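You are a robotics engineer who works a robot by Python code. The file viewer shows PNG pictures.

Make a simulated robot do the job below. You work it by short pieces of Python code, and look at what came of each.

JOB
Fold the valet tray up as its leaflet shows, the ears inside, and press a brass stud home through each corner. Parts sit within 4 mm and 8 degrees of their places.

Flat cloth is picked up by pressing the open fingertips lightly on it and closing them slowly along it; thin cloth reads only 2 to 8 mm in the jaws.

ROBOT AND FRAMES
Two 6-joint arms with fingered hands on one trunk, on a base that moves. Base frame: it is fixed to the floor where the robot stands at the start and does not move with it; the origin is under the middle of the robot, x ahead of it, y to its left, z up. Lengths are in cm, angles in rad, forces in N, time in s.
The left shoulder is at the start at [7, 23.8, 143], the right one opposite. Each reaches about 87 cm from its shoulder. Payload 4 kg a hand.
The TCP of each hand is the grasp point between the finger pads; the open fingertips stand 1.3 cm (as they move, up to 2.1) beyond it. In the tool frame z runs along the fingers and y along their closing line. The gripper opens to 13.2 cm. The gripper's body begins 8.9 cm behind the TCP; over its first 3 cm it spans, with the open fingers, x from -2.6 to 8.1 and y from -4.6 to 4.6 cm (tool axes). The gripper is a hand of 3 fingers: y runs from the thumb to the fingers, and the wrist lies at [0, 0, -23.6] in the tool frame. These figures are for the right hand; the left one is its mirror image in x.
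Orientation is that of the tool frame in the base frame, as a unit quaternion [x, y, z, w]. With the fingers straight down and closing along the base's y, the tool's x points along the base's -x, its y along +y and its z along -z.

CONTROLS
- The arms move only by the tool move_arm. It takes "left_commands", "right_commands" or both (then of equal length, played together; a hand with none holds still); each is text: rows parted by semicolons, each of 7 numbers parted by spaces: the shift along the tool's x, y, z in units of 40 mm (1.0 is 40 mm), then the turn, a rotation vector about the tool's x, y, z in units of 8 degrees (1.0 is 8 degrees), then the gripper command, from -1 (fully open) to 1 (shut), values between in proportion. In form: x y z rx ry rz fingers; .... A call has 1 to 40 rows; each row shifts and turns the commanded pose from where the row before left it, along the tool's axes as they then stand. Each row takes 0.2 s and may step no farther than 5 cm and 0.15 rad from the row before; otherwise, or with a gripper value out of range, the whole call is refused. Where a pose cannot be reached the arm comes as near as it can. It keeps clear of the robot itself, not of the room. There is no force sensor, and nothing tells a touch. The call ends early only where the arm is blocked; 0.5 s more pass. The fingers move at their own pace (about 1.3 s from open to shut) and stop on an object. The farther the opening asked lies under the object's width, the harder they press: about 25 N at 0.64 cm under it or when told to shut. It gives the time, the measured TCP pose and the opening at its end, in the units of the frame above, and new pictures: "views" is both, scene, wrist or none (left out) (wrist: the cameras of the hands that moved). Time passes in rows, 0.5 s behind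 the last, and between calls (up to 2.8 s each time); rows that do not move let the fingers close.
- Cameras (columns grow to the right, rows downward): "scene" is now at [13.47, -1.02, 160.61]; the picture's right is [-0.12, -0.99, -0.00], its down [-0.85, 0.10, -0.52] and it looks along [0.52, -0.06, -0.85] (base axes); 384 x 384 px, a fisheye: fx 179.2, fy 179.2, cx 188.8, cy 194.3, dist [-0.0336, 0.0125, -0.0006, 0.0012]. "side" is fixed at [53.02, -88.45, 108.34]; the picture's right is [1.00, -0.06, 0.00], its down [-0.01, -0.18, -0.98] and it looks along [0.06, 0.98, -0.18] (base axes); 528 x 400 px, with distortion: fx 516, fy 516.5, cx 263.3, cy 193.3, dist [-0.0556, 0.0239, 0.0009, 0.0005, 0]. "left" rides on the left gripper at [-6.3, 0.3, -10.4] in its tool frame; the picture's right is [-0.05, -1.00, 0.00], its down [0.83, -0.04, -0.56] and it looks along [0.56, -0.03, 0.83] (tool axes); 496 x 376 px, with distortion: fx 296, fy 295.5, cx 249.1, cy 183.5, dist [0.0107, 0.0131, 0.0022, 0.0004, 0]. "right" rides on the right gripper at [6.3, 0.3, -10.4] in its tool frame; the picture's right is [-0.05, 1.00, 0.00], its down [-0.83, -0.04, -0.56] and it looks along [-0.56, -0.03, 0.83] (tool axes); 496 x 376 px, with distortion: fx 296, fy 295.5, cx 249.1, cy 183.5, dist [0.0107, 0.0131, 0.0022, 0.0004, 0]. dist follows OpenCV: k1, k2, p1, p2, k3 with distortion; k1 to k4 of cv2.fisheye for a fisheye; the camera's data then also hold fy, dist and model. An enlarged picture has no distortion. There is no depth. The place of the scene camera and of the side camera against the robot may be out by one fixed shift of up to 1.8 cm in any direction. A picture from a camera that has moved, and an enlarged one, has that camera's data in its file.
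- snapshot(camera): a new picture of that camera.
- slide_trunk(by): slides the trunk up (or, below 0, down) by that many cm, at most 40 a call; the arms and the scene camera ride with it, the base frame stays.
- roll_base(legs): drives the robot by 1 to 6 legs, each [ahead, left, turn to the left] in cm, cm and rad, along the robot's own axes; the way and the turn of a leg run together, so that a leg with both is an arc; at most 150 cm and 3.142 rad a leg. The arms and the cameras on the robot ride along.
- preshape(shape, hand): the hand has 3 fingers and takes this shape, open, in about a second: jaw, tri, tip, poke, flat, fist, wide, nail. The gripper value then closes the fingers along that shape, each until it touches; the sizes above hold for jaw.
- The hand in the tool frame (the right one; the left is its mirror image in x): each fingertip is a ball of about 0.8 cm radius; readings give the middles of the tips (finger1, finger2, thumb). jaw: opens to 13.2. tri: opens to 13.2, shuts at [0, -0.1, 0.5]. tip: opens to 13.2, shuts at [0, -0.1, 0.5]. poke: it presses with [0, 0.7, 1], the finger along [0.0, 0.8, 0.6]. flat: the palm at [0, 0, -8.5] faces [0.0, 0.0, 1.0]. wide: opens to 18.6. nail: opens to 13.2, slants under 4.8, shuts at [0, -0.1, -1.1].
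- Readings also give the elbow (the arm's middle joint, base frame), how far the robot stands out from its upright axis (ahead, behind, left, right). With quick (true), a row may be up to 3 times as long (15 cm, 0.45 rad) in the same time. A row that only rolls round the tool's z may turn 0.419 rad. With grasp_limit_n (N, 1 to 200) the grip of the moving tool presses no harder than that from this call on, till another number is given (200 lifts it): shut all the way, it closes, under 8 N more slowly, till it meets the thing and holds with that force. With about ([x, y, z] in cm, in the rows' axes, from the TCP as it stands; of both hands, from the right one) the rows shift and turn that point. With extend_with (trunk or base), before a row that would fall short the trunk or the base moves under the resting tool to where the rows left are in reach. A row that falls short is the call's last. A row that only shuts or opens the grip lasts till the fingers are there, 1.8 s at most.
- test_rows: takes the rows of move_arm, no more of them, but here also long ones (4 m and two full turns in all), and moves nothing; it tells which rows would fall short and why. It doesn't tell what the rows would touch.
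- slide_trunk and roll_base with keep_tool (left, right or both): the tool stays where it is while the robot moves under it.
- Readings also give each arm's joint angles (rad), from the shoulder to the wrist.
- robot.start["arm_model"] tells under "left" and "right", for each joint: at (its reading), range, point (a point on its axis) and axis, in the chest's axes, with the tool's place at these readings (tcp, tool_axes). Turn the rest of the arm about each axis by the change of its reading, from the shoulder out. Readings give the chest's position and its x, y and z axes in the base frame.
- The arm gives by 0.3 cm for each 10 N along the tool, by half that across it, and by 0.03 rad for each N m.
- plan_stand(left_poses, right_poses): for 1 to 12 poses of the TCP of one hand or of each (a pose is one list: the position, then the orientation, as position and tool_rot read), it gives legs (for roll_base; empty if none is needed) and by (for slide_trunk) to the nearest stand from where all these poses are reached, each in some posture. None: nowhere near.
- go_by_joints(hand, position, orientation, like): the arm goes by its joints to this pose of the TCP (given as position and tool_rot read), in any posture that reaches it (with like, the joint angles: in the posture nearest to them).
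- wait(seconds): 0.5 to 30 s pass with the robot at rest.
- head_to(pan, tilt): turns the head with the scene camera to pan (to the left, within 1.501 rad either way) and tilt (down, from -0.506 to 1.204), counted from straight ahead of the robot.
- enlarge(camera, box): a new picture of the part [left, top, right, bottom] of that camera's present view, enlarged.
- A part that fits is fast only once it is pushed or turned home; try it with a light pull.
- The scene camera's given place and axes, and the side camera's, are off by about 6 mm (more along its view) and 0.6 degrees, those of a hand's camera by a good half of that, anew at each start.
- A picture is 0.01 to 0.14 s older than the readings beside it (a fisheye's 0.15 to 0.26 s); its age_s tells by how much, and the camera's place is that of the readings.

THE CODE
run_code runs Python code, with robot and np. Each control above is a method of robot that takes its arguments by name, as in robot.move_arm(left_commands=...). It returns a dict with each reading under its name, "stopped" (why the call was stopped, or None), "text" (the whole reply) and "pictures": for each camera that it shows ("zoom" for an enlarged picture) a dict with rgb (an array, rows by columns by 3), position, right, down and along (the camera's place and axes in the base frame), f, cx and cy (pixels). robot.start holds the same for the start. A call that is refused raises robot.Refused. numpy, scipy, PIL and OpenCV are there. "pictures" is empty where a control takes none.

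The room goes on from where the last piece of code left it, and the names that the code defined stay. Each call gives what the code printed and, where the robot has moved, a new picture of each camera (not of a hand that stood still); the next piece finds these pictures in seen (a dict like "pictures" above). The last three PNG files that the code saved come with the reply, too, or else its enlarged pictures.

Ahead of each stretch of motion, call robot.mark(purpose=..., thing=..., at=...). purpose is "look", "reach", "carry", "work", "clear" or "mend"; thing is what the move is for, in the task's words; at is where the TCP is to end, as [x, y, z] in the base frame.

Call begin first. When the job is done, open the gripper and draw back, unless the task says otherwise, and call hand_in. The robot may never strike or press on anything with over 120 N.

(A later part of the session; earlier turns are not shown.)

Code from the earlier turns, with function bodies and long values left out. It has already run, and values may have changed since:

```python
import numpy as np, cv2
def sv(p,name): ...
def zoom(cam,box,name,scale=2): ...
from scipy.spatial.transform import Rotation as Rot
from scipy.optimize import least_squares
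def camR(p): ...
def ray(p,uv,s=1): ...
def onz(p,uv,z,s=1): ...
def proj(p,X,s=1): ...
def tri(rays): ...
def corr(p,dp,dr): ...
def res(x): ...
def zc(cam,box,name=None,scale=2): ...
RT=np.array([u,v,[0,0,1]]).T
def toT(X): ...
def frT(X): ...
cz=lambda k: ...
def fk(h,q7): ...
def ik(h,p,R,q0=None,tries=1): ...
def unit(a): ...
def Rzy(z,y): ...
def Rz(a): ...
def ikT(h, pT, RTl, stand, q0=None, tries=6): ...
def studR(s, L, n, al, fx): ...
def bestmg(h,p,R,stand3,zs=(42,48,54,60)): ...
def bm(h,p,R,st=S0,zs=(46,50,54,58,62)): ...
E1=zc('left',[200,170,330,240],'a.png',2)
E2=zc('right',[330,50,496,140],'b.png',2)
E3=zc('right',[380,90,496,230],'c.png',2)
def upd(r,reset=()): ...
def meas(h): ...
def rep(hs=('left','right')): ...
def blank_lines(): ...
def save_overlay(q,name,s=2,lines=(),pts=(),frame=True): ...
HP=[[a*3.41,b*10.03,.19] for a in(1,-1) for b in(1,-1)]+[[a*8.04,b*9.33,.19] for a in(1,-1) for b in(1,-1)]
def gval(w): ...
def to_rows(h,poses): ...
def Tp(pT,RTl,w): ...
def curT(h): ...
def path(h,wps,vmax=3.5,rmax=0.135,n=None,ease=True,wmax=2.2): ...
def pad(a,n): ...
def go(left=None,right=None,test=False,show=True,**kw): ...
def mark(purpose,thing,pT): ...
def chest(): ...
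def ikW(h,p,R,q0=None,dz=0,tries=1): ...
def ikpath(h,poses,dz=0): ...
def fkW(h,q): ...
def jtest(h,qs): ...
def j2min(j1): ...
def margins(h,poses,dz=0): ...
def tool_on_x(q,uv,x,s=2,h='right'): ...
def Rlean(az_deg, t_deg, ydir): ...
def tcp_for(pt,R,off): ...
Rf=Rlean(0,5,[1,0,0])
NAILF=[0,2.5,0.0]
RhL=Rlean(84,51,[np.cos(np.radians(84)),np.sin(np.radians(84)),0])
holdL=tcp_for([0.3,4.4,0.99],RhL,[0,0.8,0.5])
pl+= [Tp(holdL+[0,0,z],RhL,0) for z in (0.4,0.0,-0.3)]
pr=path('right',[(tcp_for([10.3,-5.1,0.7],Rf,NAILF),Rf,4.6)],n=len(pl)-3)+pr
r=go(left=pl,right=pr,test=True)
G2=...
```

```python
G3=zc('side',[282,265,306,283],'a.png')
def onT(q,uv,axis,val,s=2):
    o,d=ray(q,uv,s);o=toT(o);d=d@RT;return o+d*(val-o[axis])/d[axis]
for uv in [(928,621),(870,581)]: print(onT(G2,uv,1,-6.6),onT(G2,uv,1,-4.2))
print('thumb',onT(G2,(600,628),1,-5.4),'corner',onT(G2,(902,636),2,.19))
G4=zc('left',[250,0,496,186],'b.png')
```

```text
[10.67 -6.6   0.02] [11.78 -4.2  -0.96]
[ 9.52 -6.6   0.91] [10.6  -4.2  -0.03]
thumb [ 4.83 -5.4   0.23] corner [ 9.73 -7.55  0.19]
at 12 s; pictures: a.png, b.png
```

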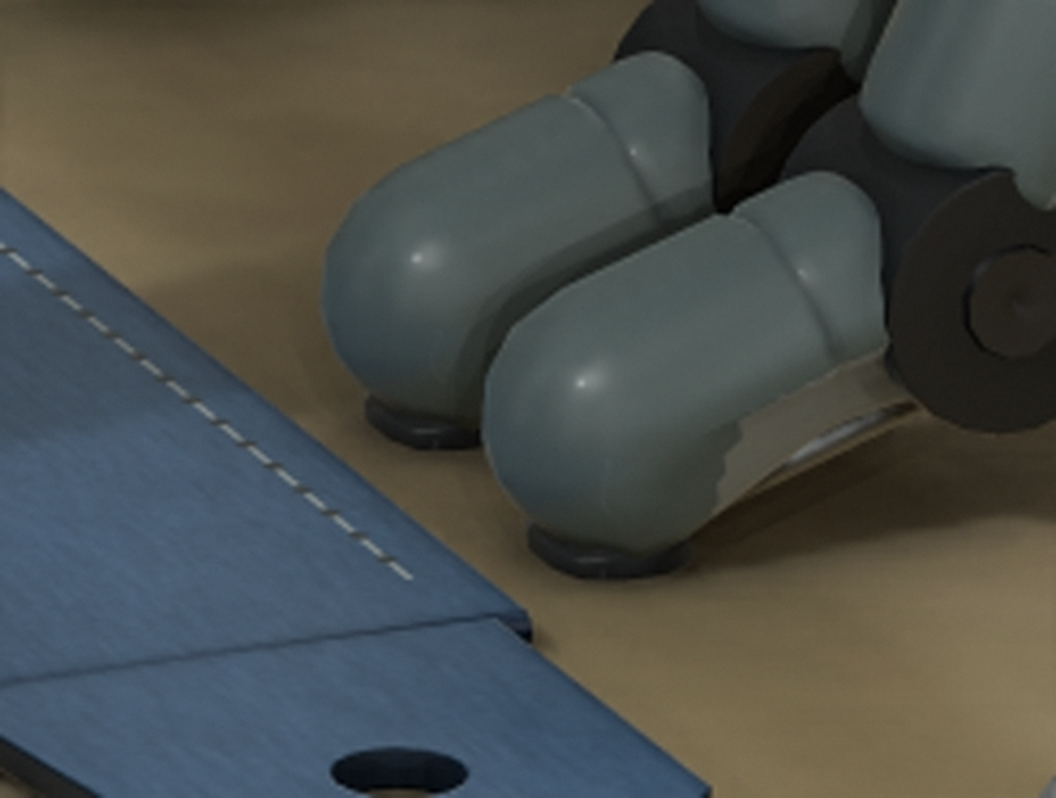

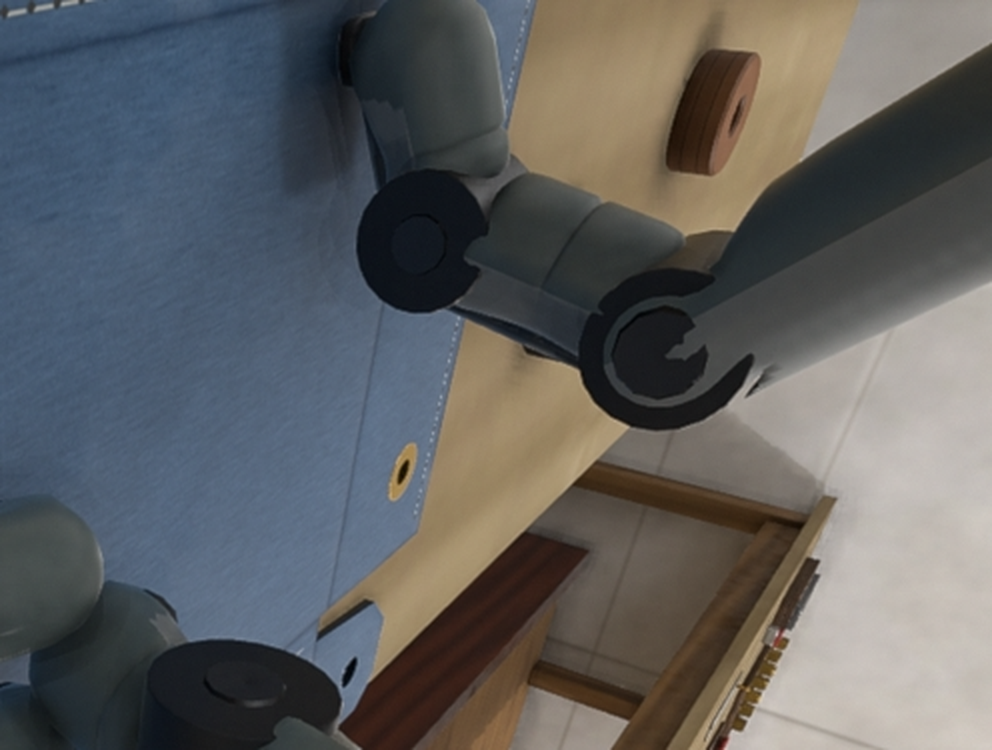

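```python
mark('work','far long wall of the valet tray',tcp_for([9.35,-5.1,-0.2],Rf,NAILF))
pr=[Tp(tcp_for([x,-5.1,-0.2],Rf,NAILF),Rf,4.6) for x in (10.0,9.7,9.5,9.35)]
go(right=pr)
G3=zc('side',[276,262,306,284],'a.png');G1=zc('right',[200,90,380,225],'b.png')
```

```text
right T [ 7.34 -5.04  0.51] err [0.48 0.06 0.49] rot err deg [ 0.04 -0.99 -0.09] w 4.89 tips [[1.22, 3.23, -0.98], [-1.21, 3.18, -1.03], [0.0, -3.23, -1.22]] q [0.639, -0.182, 0.0, 0.672, -0.136, -1.389, 0.147]
t 13.2 chest [2.06, -8.17, 135.81] base [1.97, -8.2, 0.303]
at 13 s; pictures: scene, right, side, a.png, b.png
```

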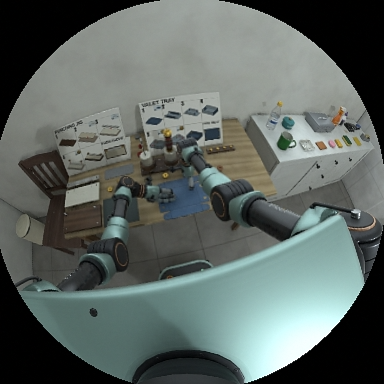

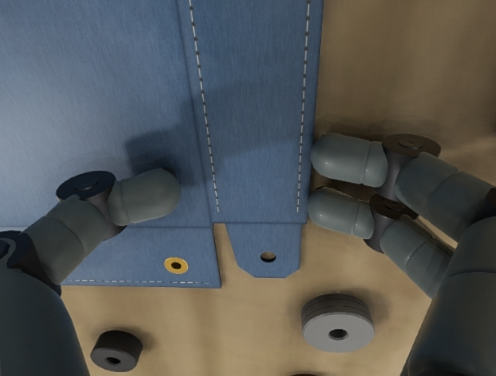

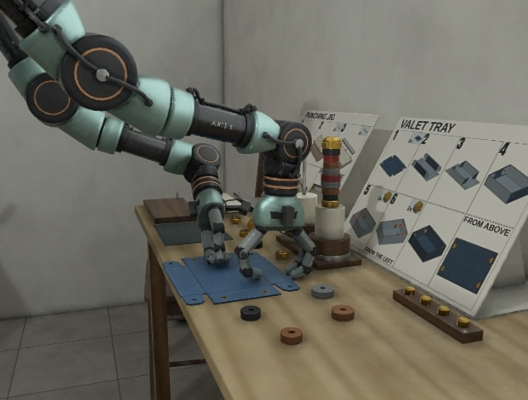

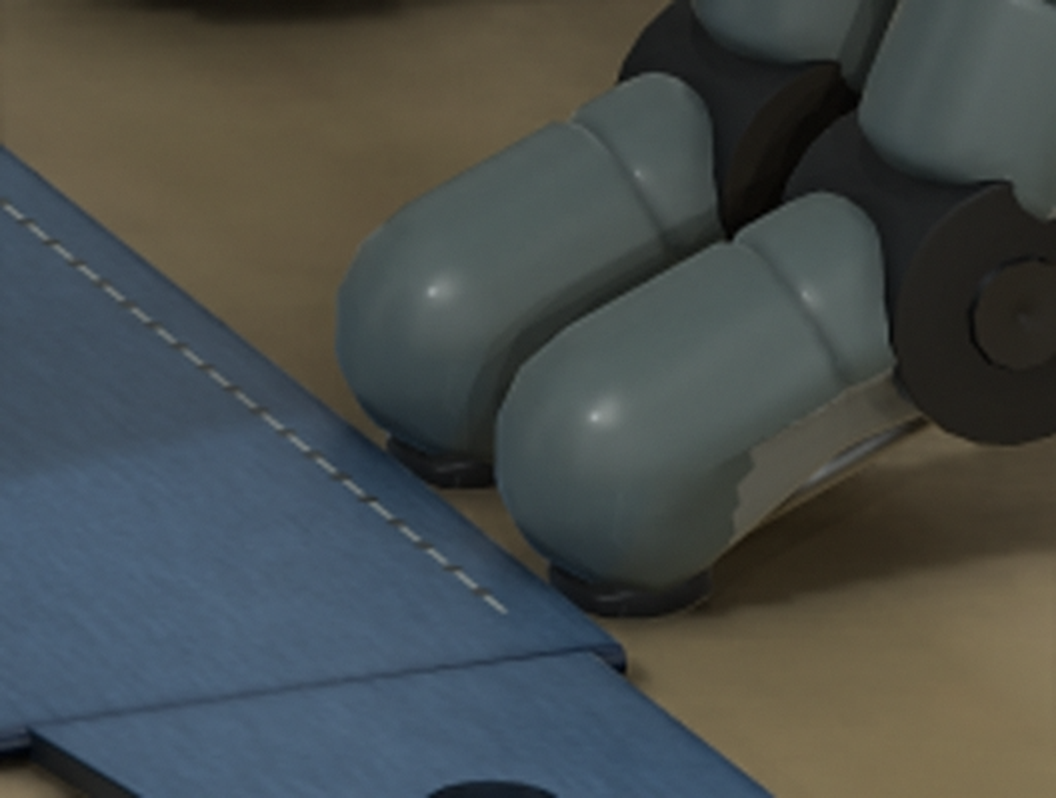

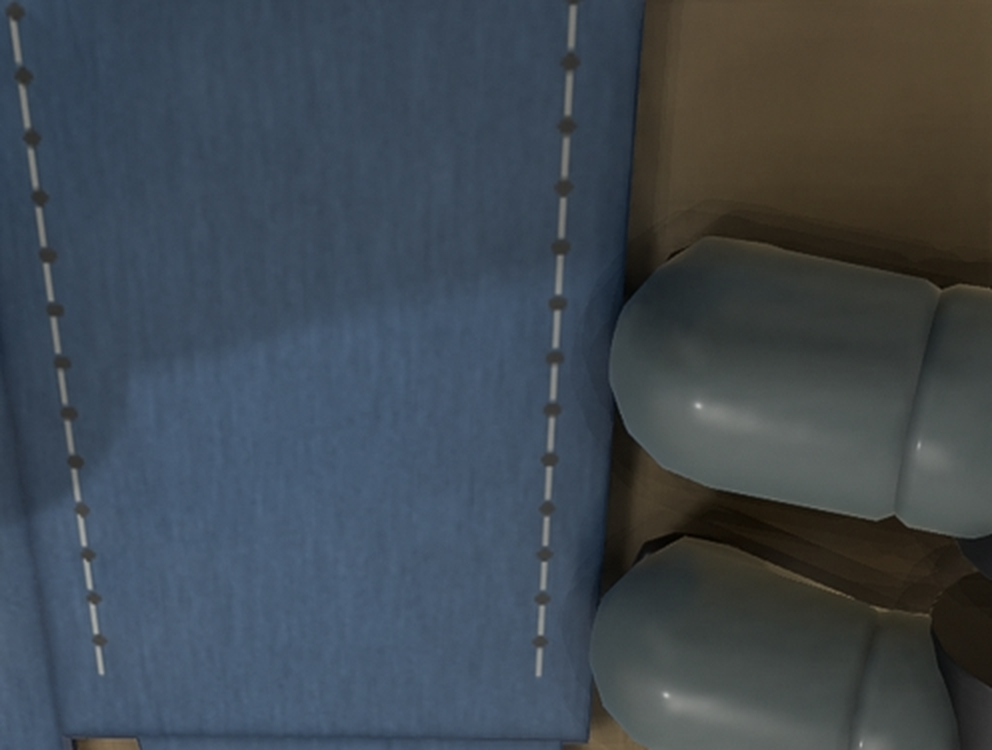

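```python
def arcp(th,r,sg=1,v=-5.1,h=5.5): return [sg*(h+r*np.cos(np.radians(th))),v,r*np.sin(np.radians(th))]
pr=[Tp(tcp_for(arcp(t,3.85),Rf,NAILF),Rf,4.6) for t in (1,4,8,13,19,25)]
mark('work','far long wall of the valet tray',toT(pr[-1][0]))
go(right=pr)
G3=zc('side',[240,235,320,295],'a.png')
```

```text
right T [ 6.42 -5.02  1.87] err [-0.08  0.08  0.03] rot err deg [-0.25 -0.2  -0.15] w 4.75 tips [[1.18, 3.06, -1.04], [-1.23, 3.07, -1.1], [0.0, -3.23, -1.22]] q [0.588, -0.192, 0.0, 0.805, -0.154, -1.487, 0.136]
t 15.3 chest [2.08, -8.13, 135.8] base [1.97, -8.2, 0.303]
at 15 s; pictures: scene, right, side, a.png
```

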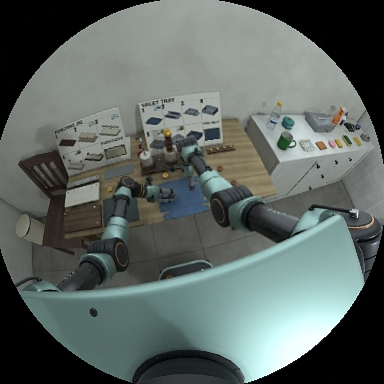

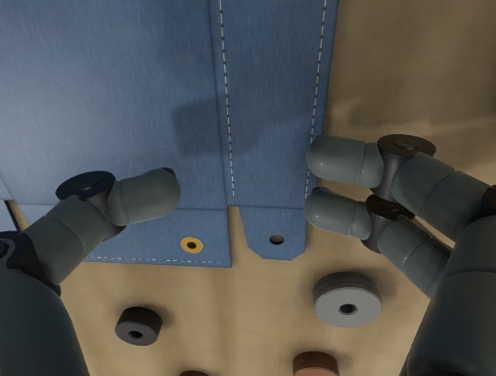

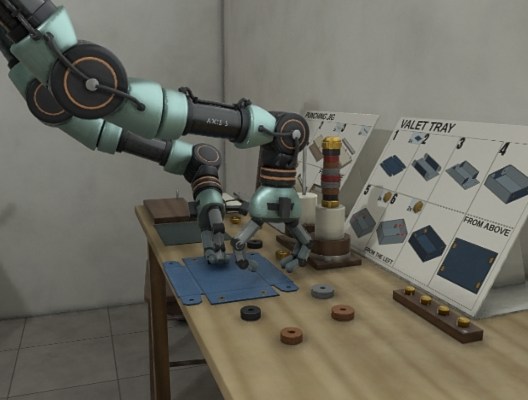

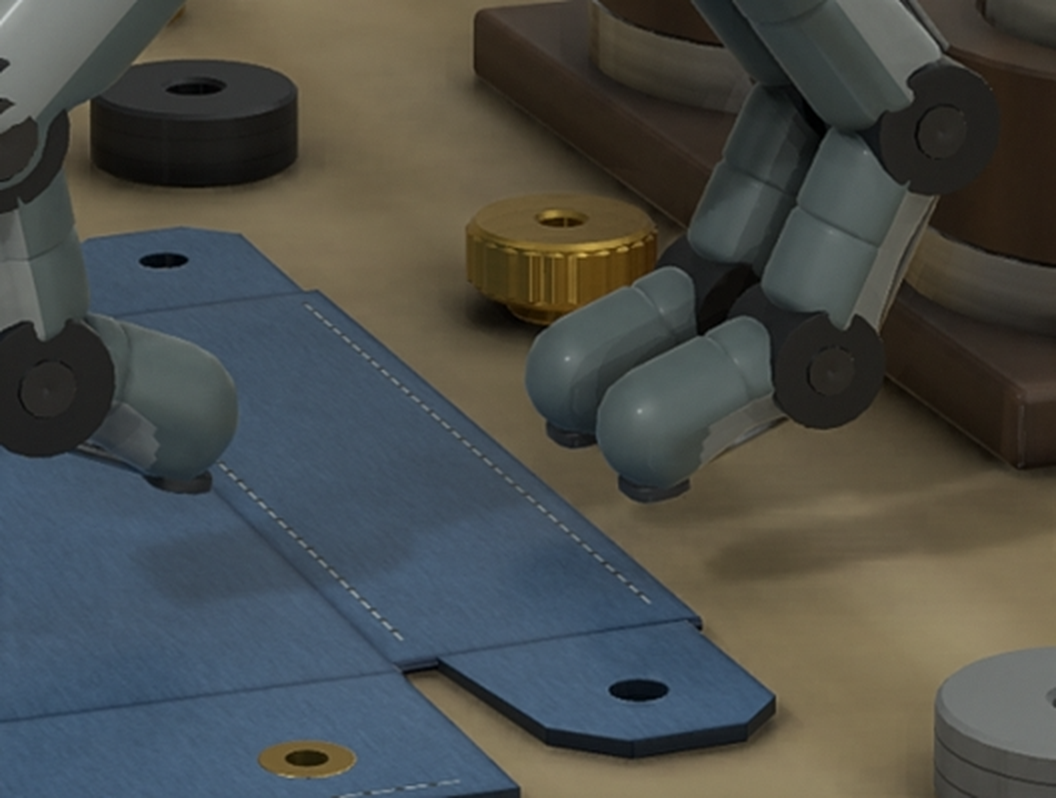

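```python
G2=zc('side',[155,225,305,335]);save_overlay(G2,'a.png',2,blank_lines(),HP)
G3=zc('side',[268,272,304,299]);save_overlay(G3,'b.png',2,blank_lines(),HP)
F3=zc('scene',[148,165,218,235]);save_overlay(F3,'c.png',3,blank_lines(),HP)
```

```text
at 15 s; pictures: a.png, b.png, c.png
```

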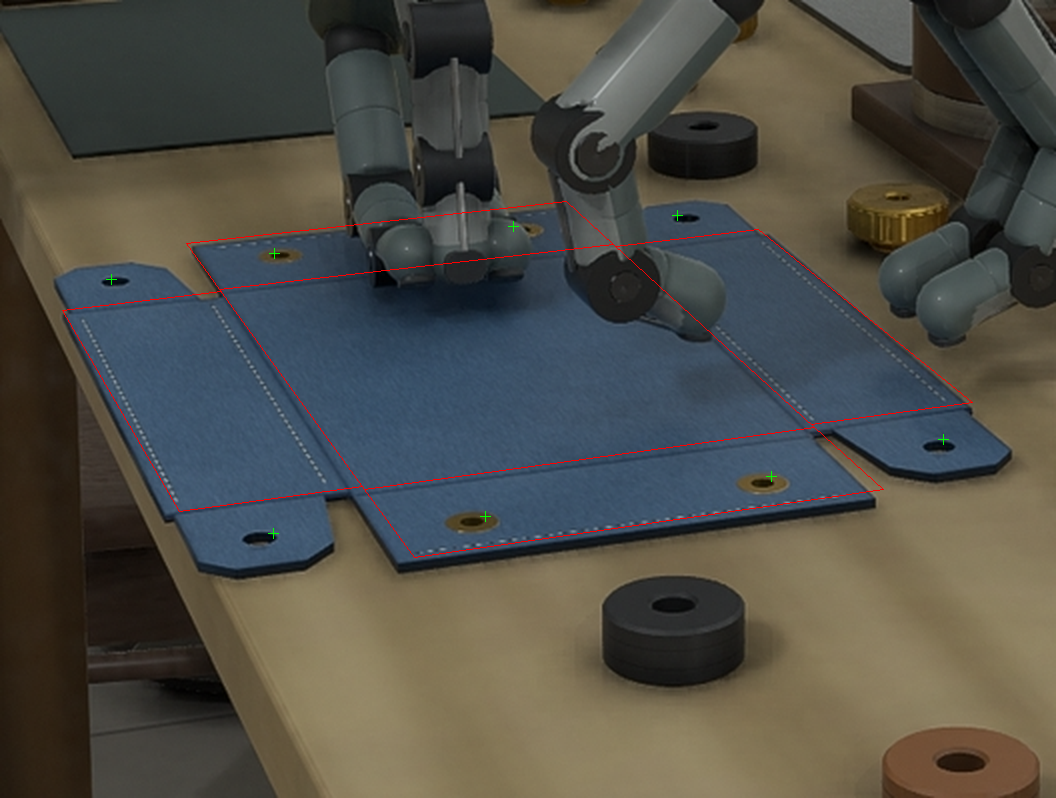

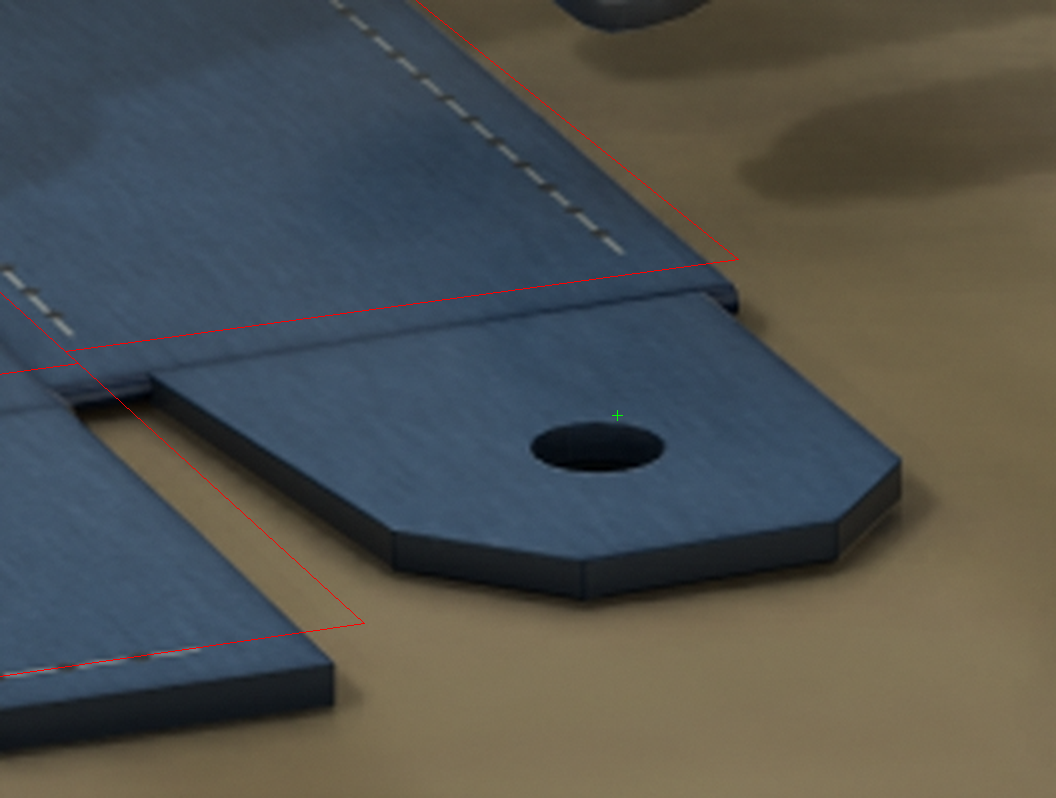

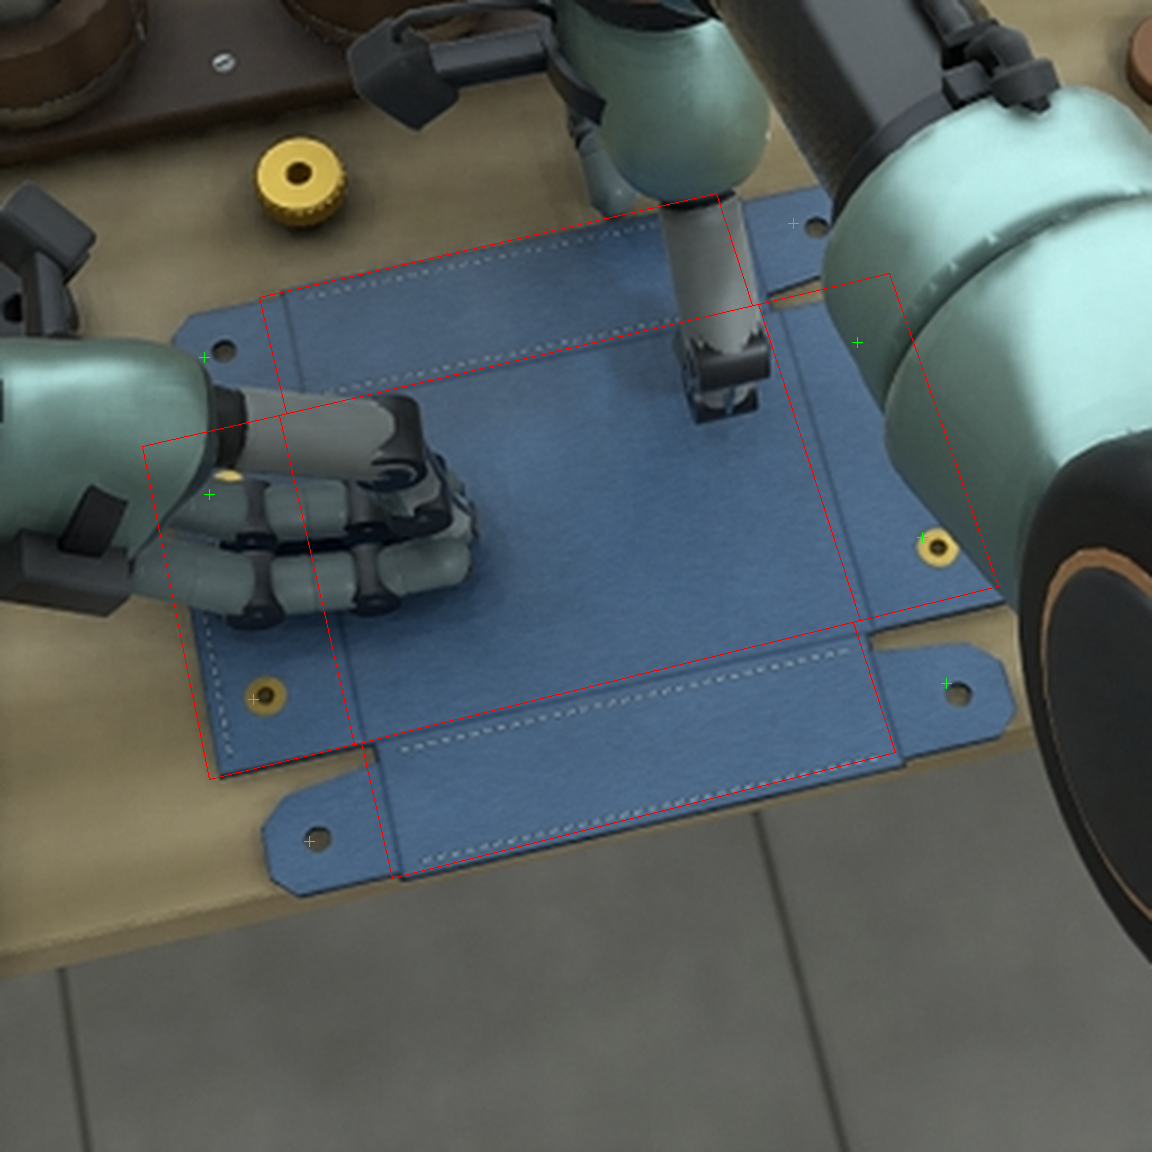

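```python
def Rtilt(a_u,a_v,ydir=[1,0,0]):
    # lean a_u toward +u about v (turns the closing line), then a_v toward +v about the closing line
    R=Rzy([0,0,-1],ydir)
    R=Rot.from_rotvec([0,np.radians(a_u),0]).as_matrix()@Rot.from_rotvec([-np.radians(a_v),0,0]).as_matrix()@R
    return R
THN=[0,-3.25,-0.95];FIN=[0,3.05,-0.95]
Rn=Rtilt(-28,-24)
print(Rn)
tp=tcp_for([-12.3,-2.5,0.8],Rn,THN)
print(tp,[tp+Rn@np.array([x,3.05,-.95]) for x in(1.2,-1.2)])
pr=path('right',[([3,-6,4.2],Rtilt(-4,-12),4.6),([-6,-4,4.2],Rtilt(-20,-22),4.6),(tp,Rn,4.6)],vmax=2.5)
hl0=curT('left')[0]
pl=[Tp(hl0+[-x,0,0.2],RhL,0) for x in (0,0.15,0.35,0.55,0.75,0.9,1.05)]+[Tp(hl0+[-1.05,0,0.05],RhL,0)]
print(margins('right',pr),margins('left',pl))
r=go(left=pl,right=pr,test=True)
if 'fall short' not in r['text']:
    mark('reach','near long wall of the valet tray',tp);go(left=pl,right=pr)
    G2=zc('side',[135,215,305,343]);save_overlay(G2,'a.png',2,blank_lines(),HP)
    G1=zc('right',[60,40,400,300]);save_overlay(G1,'b.png',2,blank_lines(),HP)
```

```text
[[-0.19  0.88  0.43]
 [ 0.91  0.    0.41]
 [ 0.36  0.47 -0.81]]
[-9.02 -2.11  1.56] [array([-6.97, -1.4 ,  4.19]), array([-6.51, -3.6 ,  3.33])]
{'err': np.float64(0.0), 'j2': np.float64(0.01), 'lim': [0.8, 0.23, 0.7, 2.48, 0.46, 2.69], 'step': np.float64(0.26), 'qend': [-0.35, -0.14, 1.8, 0.38, -1.04, -0.31]} {'err': np.float64(0.0), 'j2': np.float64(0.007), 'lim': [1.54, 0.23, 0.71, 2.09, 0.66, 1.69], 'step': np.float64(0.02), 'qend': [0.39, -0.17, 0.82, 0.76, -1.34, 1.3]}
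10 rows: every row is in reach
left fingertips at the last pose, as now bent (base frame): [[49.9, 2.5, 79.6], [47.6, 2.1, 79.7], [48.8, 2.1, 79.8]]
right fingertips at the last pose, as now bent (base frame): [[44.6, -4.6, 81.9], [45.7, -6.5, 81.1], [39.8, -7.3, 78.6]]
left T [-1.    4.27  1.89] err [-0.24 -0.02  0.21] rot err deg [ 0.18 -0.05  0.11] w 0.0 tips [[-1.29, -0.33, 0.21], [1.19, -0.35, 0.04], [0.1, -0.53, 0.19]] q [0.368, -0.175, 0.0, 0.867, 0.744, -1.356, 1.323]
right T [-9.13 -2.13  1.43] err [-0.11 -0.02 -0.13] rot err deg [-0.11  0.24 -0.21] w 4.75 tips [[1.18, 3.06, -1.04], [-1.23, 3.07, -1.1], [0.0, -3.23, -1.22]] q [-0.36, -0.145, 0.0, 1.812, 0.372, -1.037, -0.309]
t 17.8 chest [2.13, -8.15, 135.85] base [1.96, -8.2, 0.303]
at 18 s; pictures: scene, right, left, side, a.png, b.png
```

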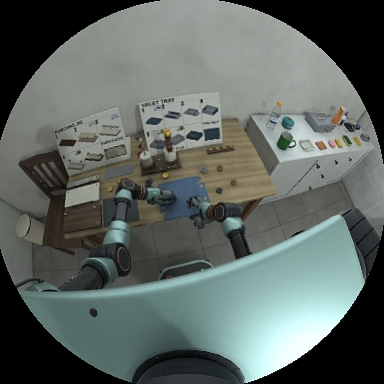

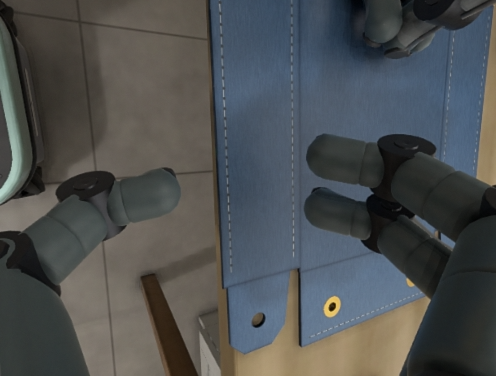

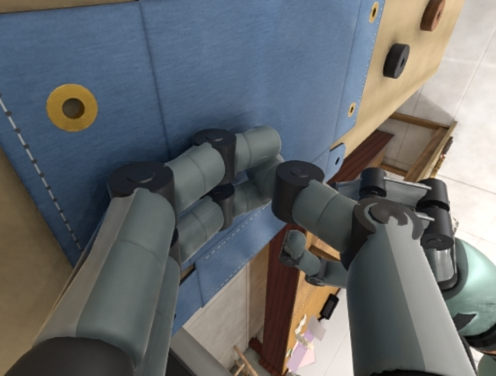

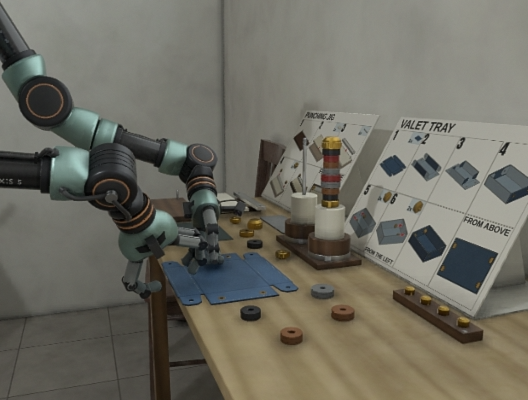

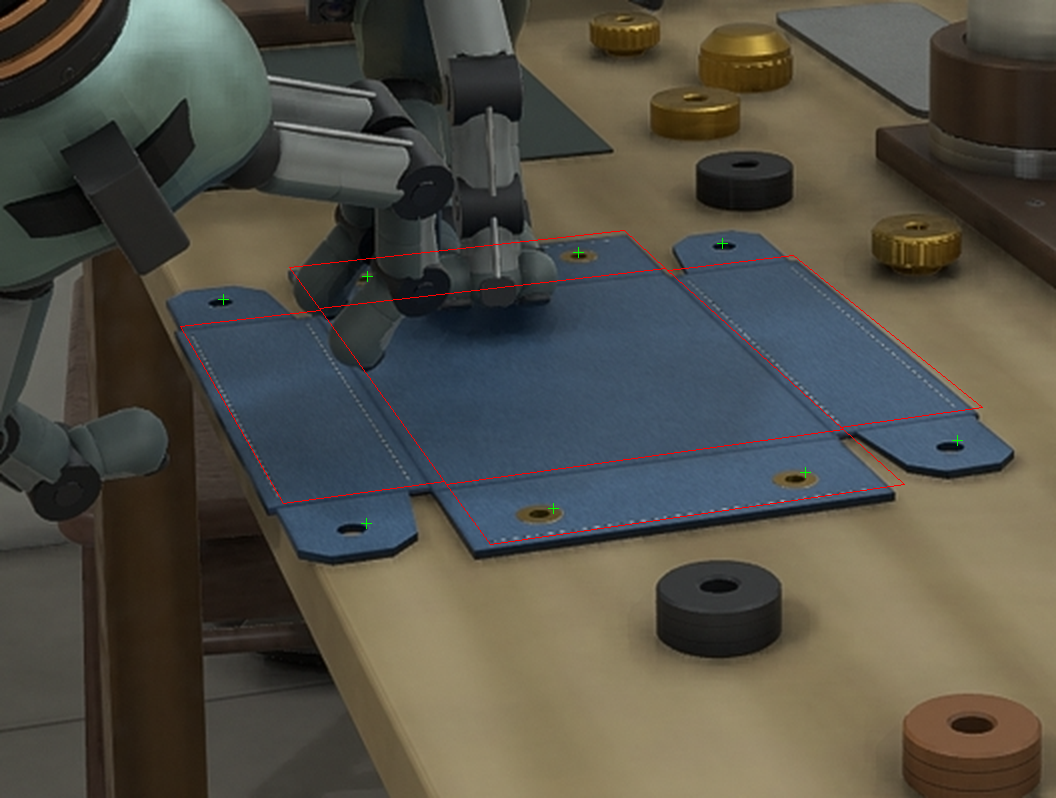

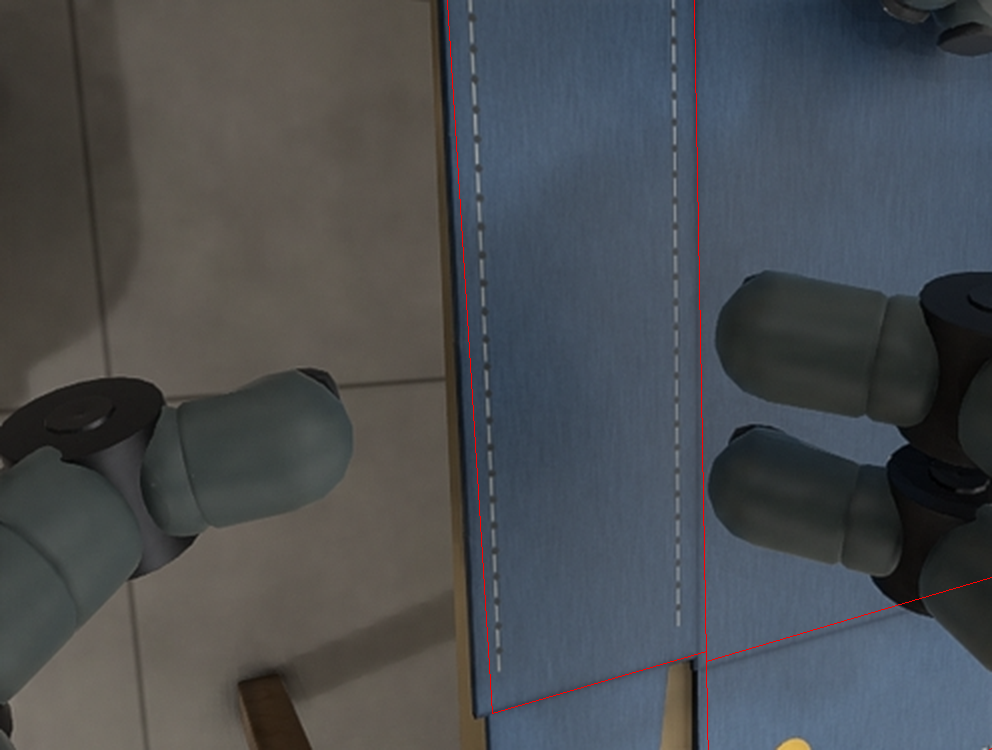

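```python
for q,uv in [(E1,(2,487)),(E1,(595,385)),(E2,(2,484)),(E2,(200,423)),(E3,(2,146))]: print('table edge',onT(q,uv,2,0))
for uv in [(313,562),(420,790)]: print('side',onT(G2,uv,2,0))
def blobs(q,z,s=1,kind='gold'):
    im=q['rgb'].astype(int);r,g,b=im[...,0],im[...,1],im[...,2]
    return None
o=dict(hNL=(221,302),hNR=(351,528),gNR=(539,514),gFR=(795,479),hFR=(950,446),hFL=(724,246),gFL=(579,256))
mod=dict(hNL=(-8.04,9.33),hNR=(-8.04,-9.33),gNR=(-3.41,-10.03),gFR=(3.41,-10.03),hFR=(8.04,-9.33),hFL=(8.04,9.33),gFL=(3.41,10.03),gNL=(-3.41,10.03))
def fitflat(q,o,s=2):
    def f(x): return np.concatenate([proj(q,frT(np.r_[Rz(x[2])[:2,:2]@mod[k]+x[:2],.19]),s)-uv for k,uv in o.items()])
    r=least_squares(f,[0,0,0]);return r.x,np.abs(r.fun).max()
x,e=fitflat(G2,o);print(x[:2],np.degrees(x[2]),e)
print('near edge at v=-2.5',Rz(x[2])[:2,:2]@[-9.7,-2.3]+x[:2])
print('right cam: wall edge',onT(G1,(463,440),2,.19),onT(G1,(453,440),2,0),'table lower edge',onT(G1,(446,440),0,-9.5))
```

```text
table edge [-8.68 23.47  0.  ]
table edge [-9.08 10.83  0.  ]
table edge [ -9.8  -13.51   0.  ]
table edge [ -9.69 -10.14   0.  ]
table edge [ -9.78 -14.82   0.  ]
side [ -9.72 -10.78   0.  ]
side [-10.22 -23.2    0.  ]
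[-0.25 -0.26] -0.9497077629545683 1.678866258182893
near edge at v=-2.5 [-9.99 -2.4 ]
right cam: wall edge [-9.9  -2.81  0.19] [-9.99 -2.83  0.  ] table lower edge [-9.5  -3.17 -1.75]
at 18 s; pictures: none, as the robot has not moved
```

```python
print('thumb seen',onT(G2,(137,441),1,-2.55))
HN=-5.75
def thumbc(th,b): 
    t=np.radians(th);return [HN-4.2*np.cos(t)-0.47+b,-2.5,4.2*np.sin(t)-0.65]
pts=[[-11.8,-2.5,0.0],[-11.2,-2.5,-0.8],[-10.65,-2.5,-1.0],[-10.38,-2.5,-0.9],[-10.36,-2.5,-0.5]]+[thumbc(t,b) for t,b in [(8,.04),(15,.06),(22,.1),(29,.13),(35,.15)]]
pr=[Tp(tcp_for(p,Rn,THN),Rn,4.6) for p in pts]
print(margins('right',pr))
r=go(right=pr,test=True)
if 'fall short' not in r['text']:
    mark('work','near long wall of the valet tray',toT(pr[-1][0]));go(right=pr)
    G2=zc('side',[135,215,305,343]);save_overlay(G2,'a.png',2,blank_lines(),HP)
```

```text
thumb seen [-12.6   -2.55   0.54]
{'err': np.float64(0.0), 'j2': np.float64(0.014), 'lim': [0.82, 0.27, 0.74, 2.47, 0.93, 2.68], 'step': np.float64(0.04), 'qend': [-0.27, -0.14, 1.77, 0.36, -1.08, -0.28]}
10 rows: every row is in reach
right fingertips at the last pose, as now bent (base frame): [[47.3, -3.7, 82.9], [48.4, -5.7, 82.0], [42.5, -6.4, 79.6]]
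right T [-6.3  -1.95  2.44] err [-0.07  0.16 -0.08] rot err deg [-0.11  0.24 -0.21] w 4.45 tips [[1.18, 3.06, -1.04], [-1.23, 3.07, -1.1], [-0.03, -3.19, -1.17]] q [-0.279, -0.145, 0.0, 1.78, 0.353, -1.079, -0.276]
t 20.3 chest [2.18, -8.15, 135.85] base [1.97, -8.2, 0.303]
at 20 s; pictures: scene, right, side, a.png
```

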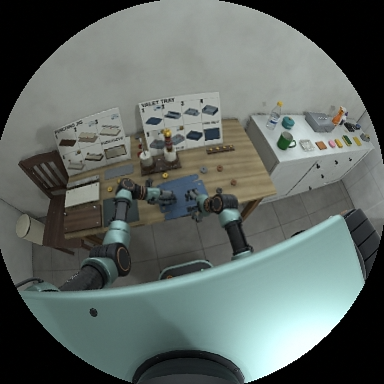

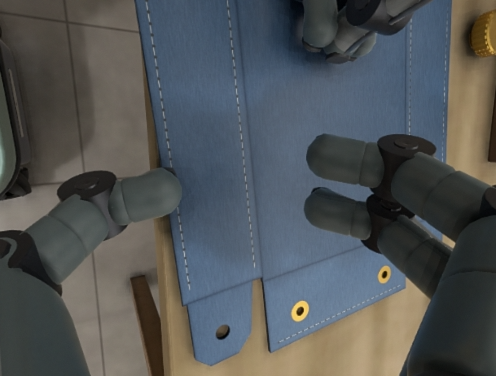

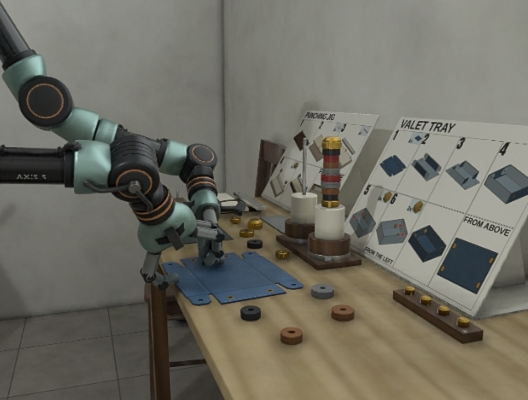

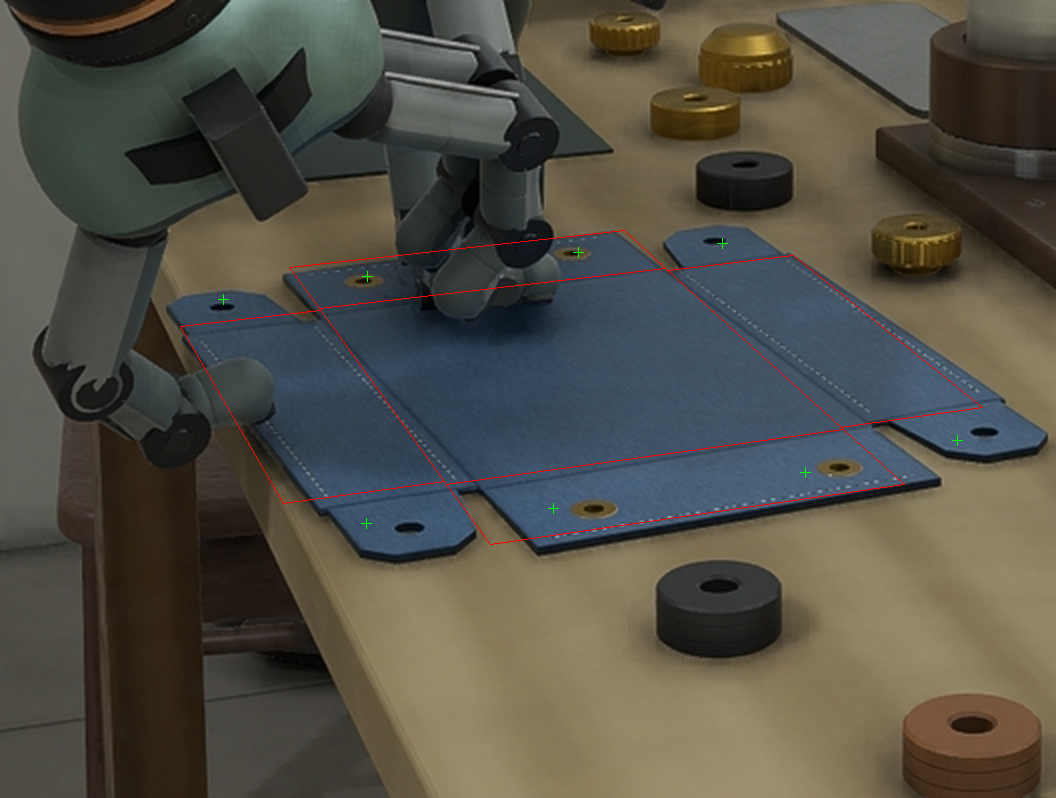

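```python
o=dict(hNL=(222,307),hNR=(409,527),gNR=(593,509),gFR=(839,467),hFR=(984,432),hFL=(713,241),gFL=(572,254),gNL=(364,281))
x,e=fitflat(G2,o);print(x[:2],np.degrees(x[2]),e)
def Rpair(Lw,zw,w,fx):
    """tool frame in which the line thumb -> finger (tool x = 1.2*fx) lies along Lw; returns R and the middle of that line in the tool frame"""
    Lt=unit([1.2*fx,w+1.65,0]);zt=np.array([0,0,1.]);Lw=unit(Lw);zw=unit(np.array(zw)-np.dot(zw,Lw)*Lw)
    A=np.array([Lt,zt,np.cross(Lt,zt)]).T;B=np.array([Lw,zw,np.cross(Lw,zw)]).T
    return B@A.T,np.array([0.6*fx,-0.03,0.47])
t=np.radians(51)
RhL,offL=Rpair([1,-0.08,0],[0,-np.sin(t),-np.cos(t)],3.2,1)
print(RhL)
hp=tcp_for([2.0,4.4,0.22+0.8],RhL,offL);print(hp,[hp+RhL@np.array(a) for a in([0,-2.45,.45],[1.2,2.4,.5],[-1.2,2.4,.5])])
p0,R0,_=curT('left')
pl=path('left',[(p0+[0.3,0.3,1.2],R0,0.3),(hp+[0,0.3,1.5],RhL,3.2),(hp+[0,0,0.7],RhL,3.2)],rmax=0.14,n=13)
pl+=[Tp(hp+[0,0,z],RhL,3.2) for z in(0.25,-0.1,-0.3)]
Rn=Rtilt(-30,-31)
tp=tcp_for([-13.6,0.3,0.6],Rn,THN)
pr=path('right',[(tcp_for([-12,-1,2],Rn,THN),Rn,4.6),(tp,Rn,4.6)],n=len(pl))
print(margins('left',pl),margins('right',pr))
print(margins('left',[Tp(hp+[-1.8,0,-.3],RhL,3.2)]))
for p in([-11,0.3,-1],[-9,0.3,2]): print(margins('right',[Tp(tcp_for(p,Rn,THN),Rn,4.6)]))
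r=go(left=pl,right=pr,test=True)
```

```text
[ 0.37 -0.18] 3.370150823764964 1.1927882784598296
[[ 0.29  0.96 -0.06]
 [ 0.59 -0.23 -0.77]
 [-0.75  0.19 -0.63]]
[1.88 4.4  1.77] [array([-0.48,  4.61,  1.03]), array([4.49, 4.18, 1.  ]), array([3.8 , 2.76, 2.81])]
{'err': np.float64(0.0), 'j2': np.float64(0.007), 'lim': [1.53, 0.23, 0.59, 2.06, 0.63, 1.76], 'step': np.float64(0.15), 'qend': [0.51, -0.16, 0.62, 0.8, -1.26, -0.55]} {'err': np.float64(0.0), 'j2': np.float64(0.001), 'lim': [0.77, 0.25, 0.72, 2.31, 0.93, 2.56], 'step': np.float64(0.02), 'qend': [-0.38, -0.15, 1.77, 0.54, -1.0, -0.44]}
{'err': np.float64(0.0), 'j2': np.float64(0.02), 'lim': [1.56, 0.24, 0.75, 2.09, 0.7, 2.49], 'step': 0, 'qend': [0.41, -0.16, 0.78, 0.77, -1.31, -0.51]}
{'err': np.float64(0.0), 'j2': np.float64(0.019), 'lim': [0.86, 0.27, 0.86, 2.31, 1.04, 2.56], 'step': 0, 'qend': [-0.29, -0.13, 1.65, 0.55, -0.97, -0.44]}
{'err': np.float64(0.0), 'j2': np.float64(0.01), 'lim': [0.9, 0.26, 0.8, 2.35, 0.95, 2.62], 'step': 0, 'qend': [-0.25, -0.14, 1.72, 0.51, -1.05, -0.38]}
16 rows: every row is in reach
left fingertips at the last pose, as now bent (base frame): [[50.8, 2.5, 80.0], [51.0, 4.2, 78.3], [50.6, 3.3, 79.1]]
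right fingertips at the last pose, as now bent (base frame): [[42.4, -2.5, 82.0], [43.6, -4.2, 81.0], [37.8, -5.0, 78.3]]
at 20 s; pictures: scene, side
```

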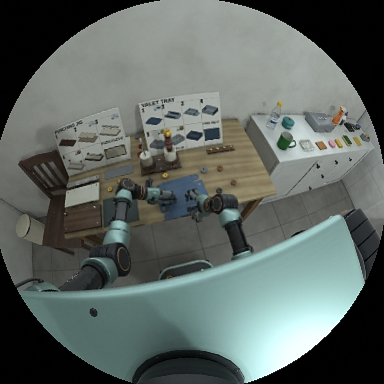

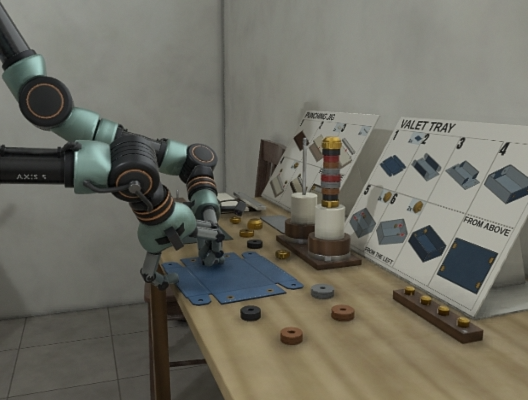

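```python
mark('mend','valet tray',hp)
go(left=pl,right=pr)
H1=zc('left',[60,60,440,346],'b.png')
RhL2=Rz(np.radians(-3))@RhL;hp2=hp+[-1.8,0,-0.25]
mark('carry','valet tray',hp2)
go(left=path('left',[(hp2,RhL2,3.2)],n=6))
G2=zc('side',[135,215,305,343]);save_overlay(G2,'a.png',2,blank_lines(),HP)
```

```text
left T [1.83 4.25 2.38] err [-0.05 -0.15  0.91] rot err deg [-0.62  0.39 -0.09] w 3.1 tips [[-1.24, 2.34, 0.55], [1.19, 2.48, 0.49], [-0.02, -2.4, 0.38]] q [0.49, -0.159, 0.0, 0.681, 0.799, -1.299, -0.518]
right T [-10.47   0.88   1.44] err [-0.09  0.09 -0.08] rot err deg [-0.06  0.06  0.35] w 4.74 tips [[1.18, 3.06, -1.04], [-1.23, 3.07, -1.1], [-0.03, -3.19, -1.17]] q [-0.382, -0.152, 0.0, 1.77, 0.536, -1.0, -0.447]
t 24.7 chest [1.75, -8.18, 135.86] base [1.97, -8.2, 0.303]
left T [0.31 4.15 2.3 ] err [ 0.23 -0.26  0.78] rot err deg [-0.33 -0.51  0.28] w 2.91 tips [[-1.24, 2.34, 0.55], [1.2, 2.32, 0.45], [-0.06, -2.18, 0.34]] q [0.44, -0.166, 0.0, 0.768, 0.766, -1.346, -0.532]
t 26.4 chest [2.07, -8.09, 135.85] base [1.97, -8.2, 0.303]
at 26 s; pictures: scene, right, left, side, b.png, a.png
```

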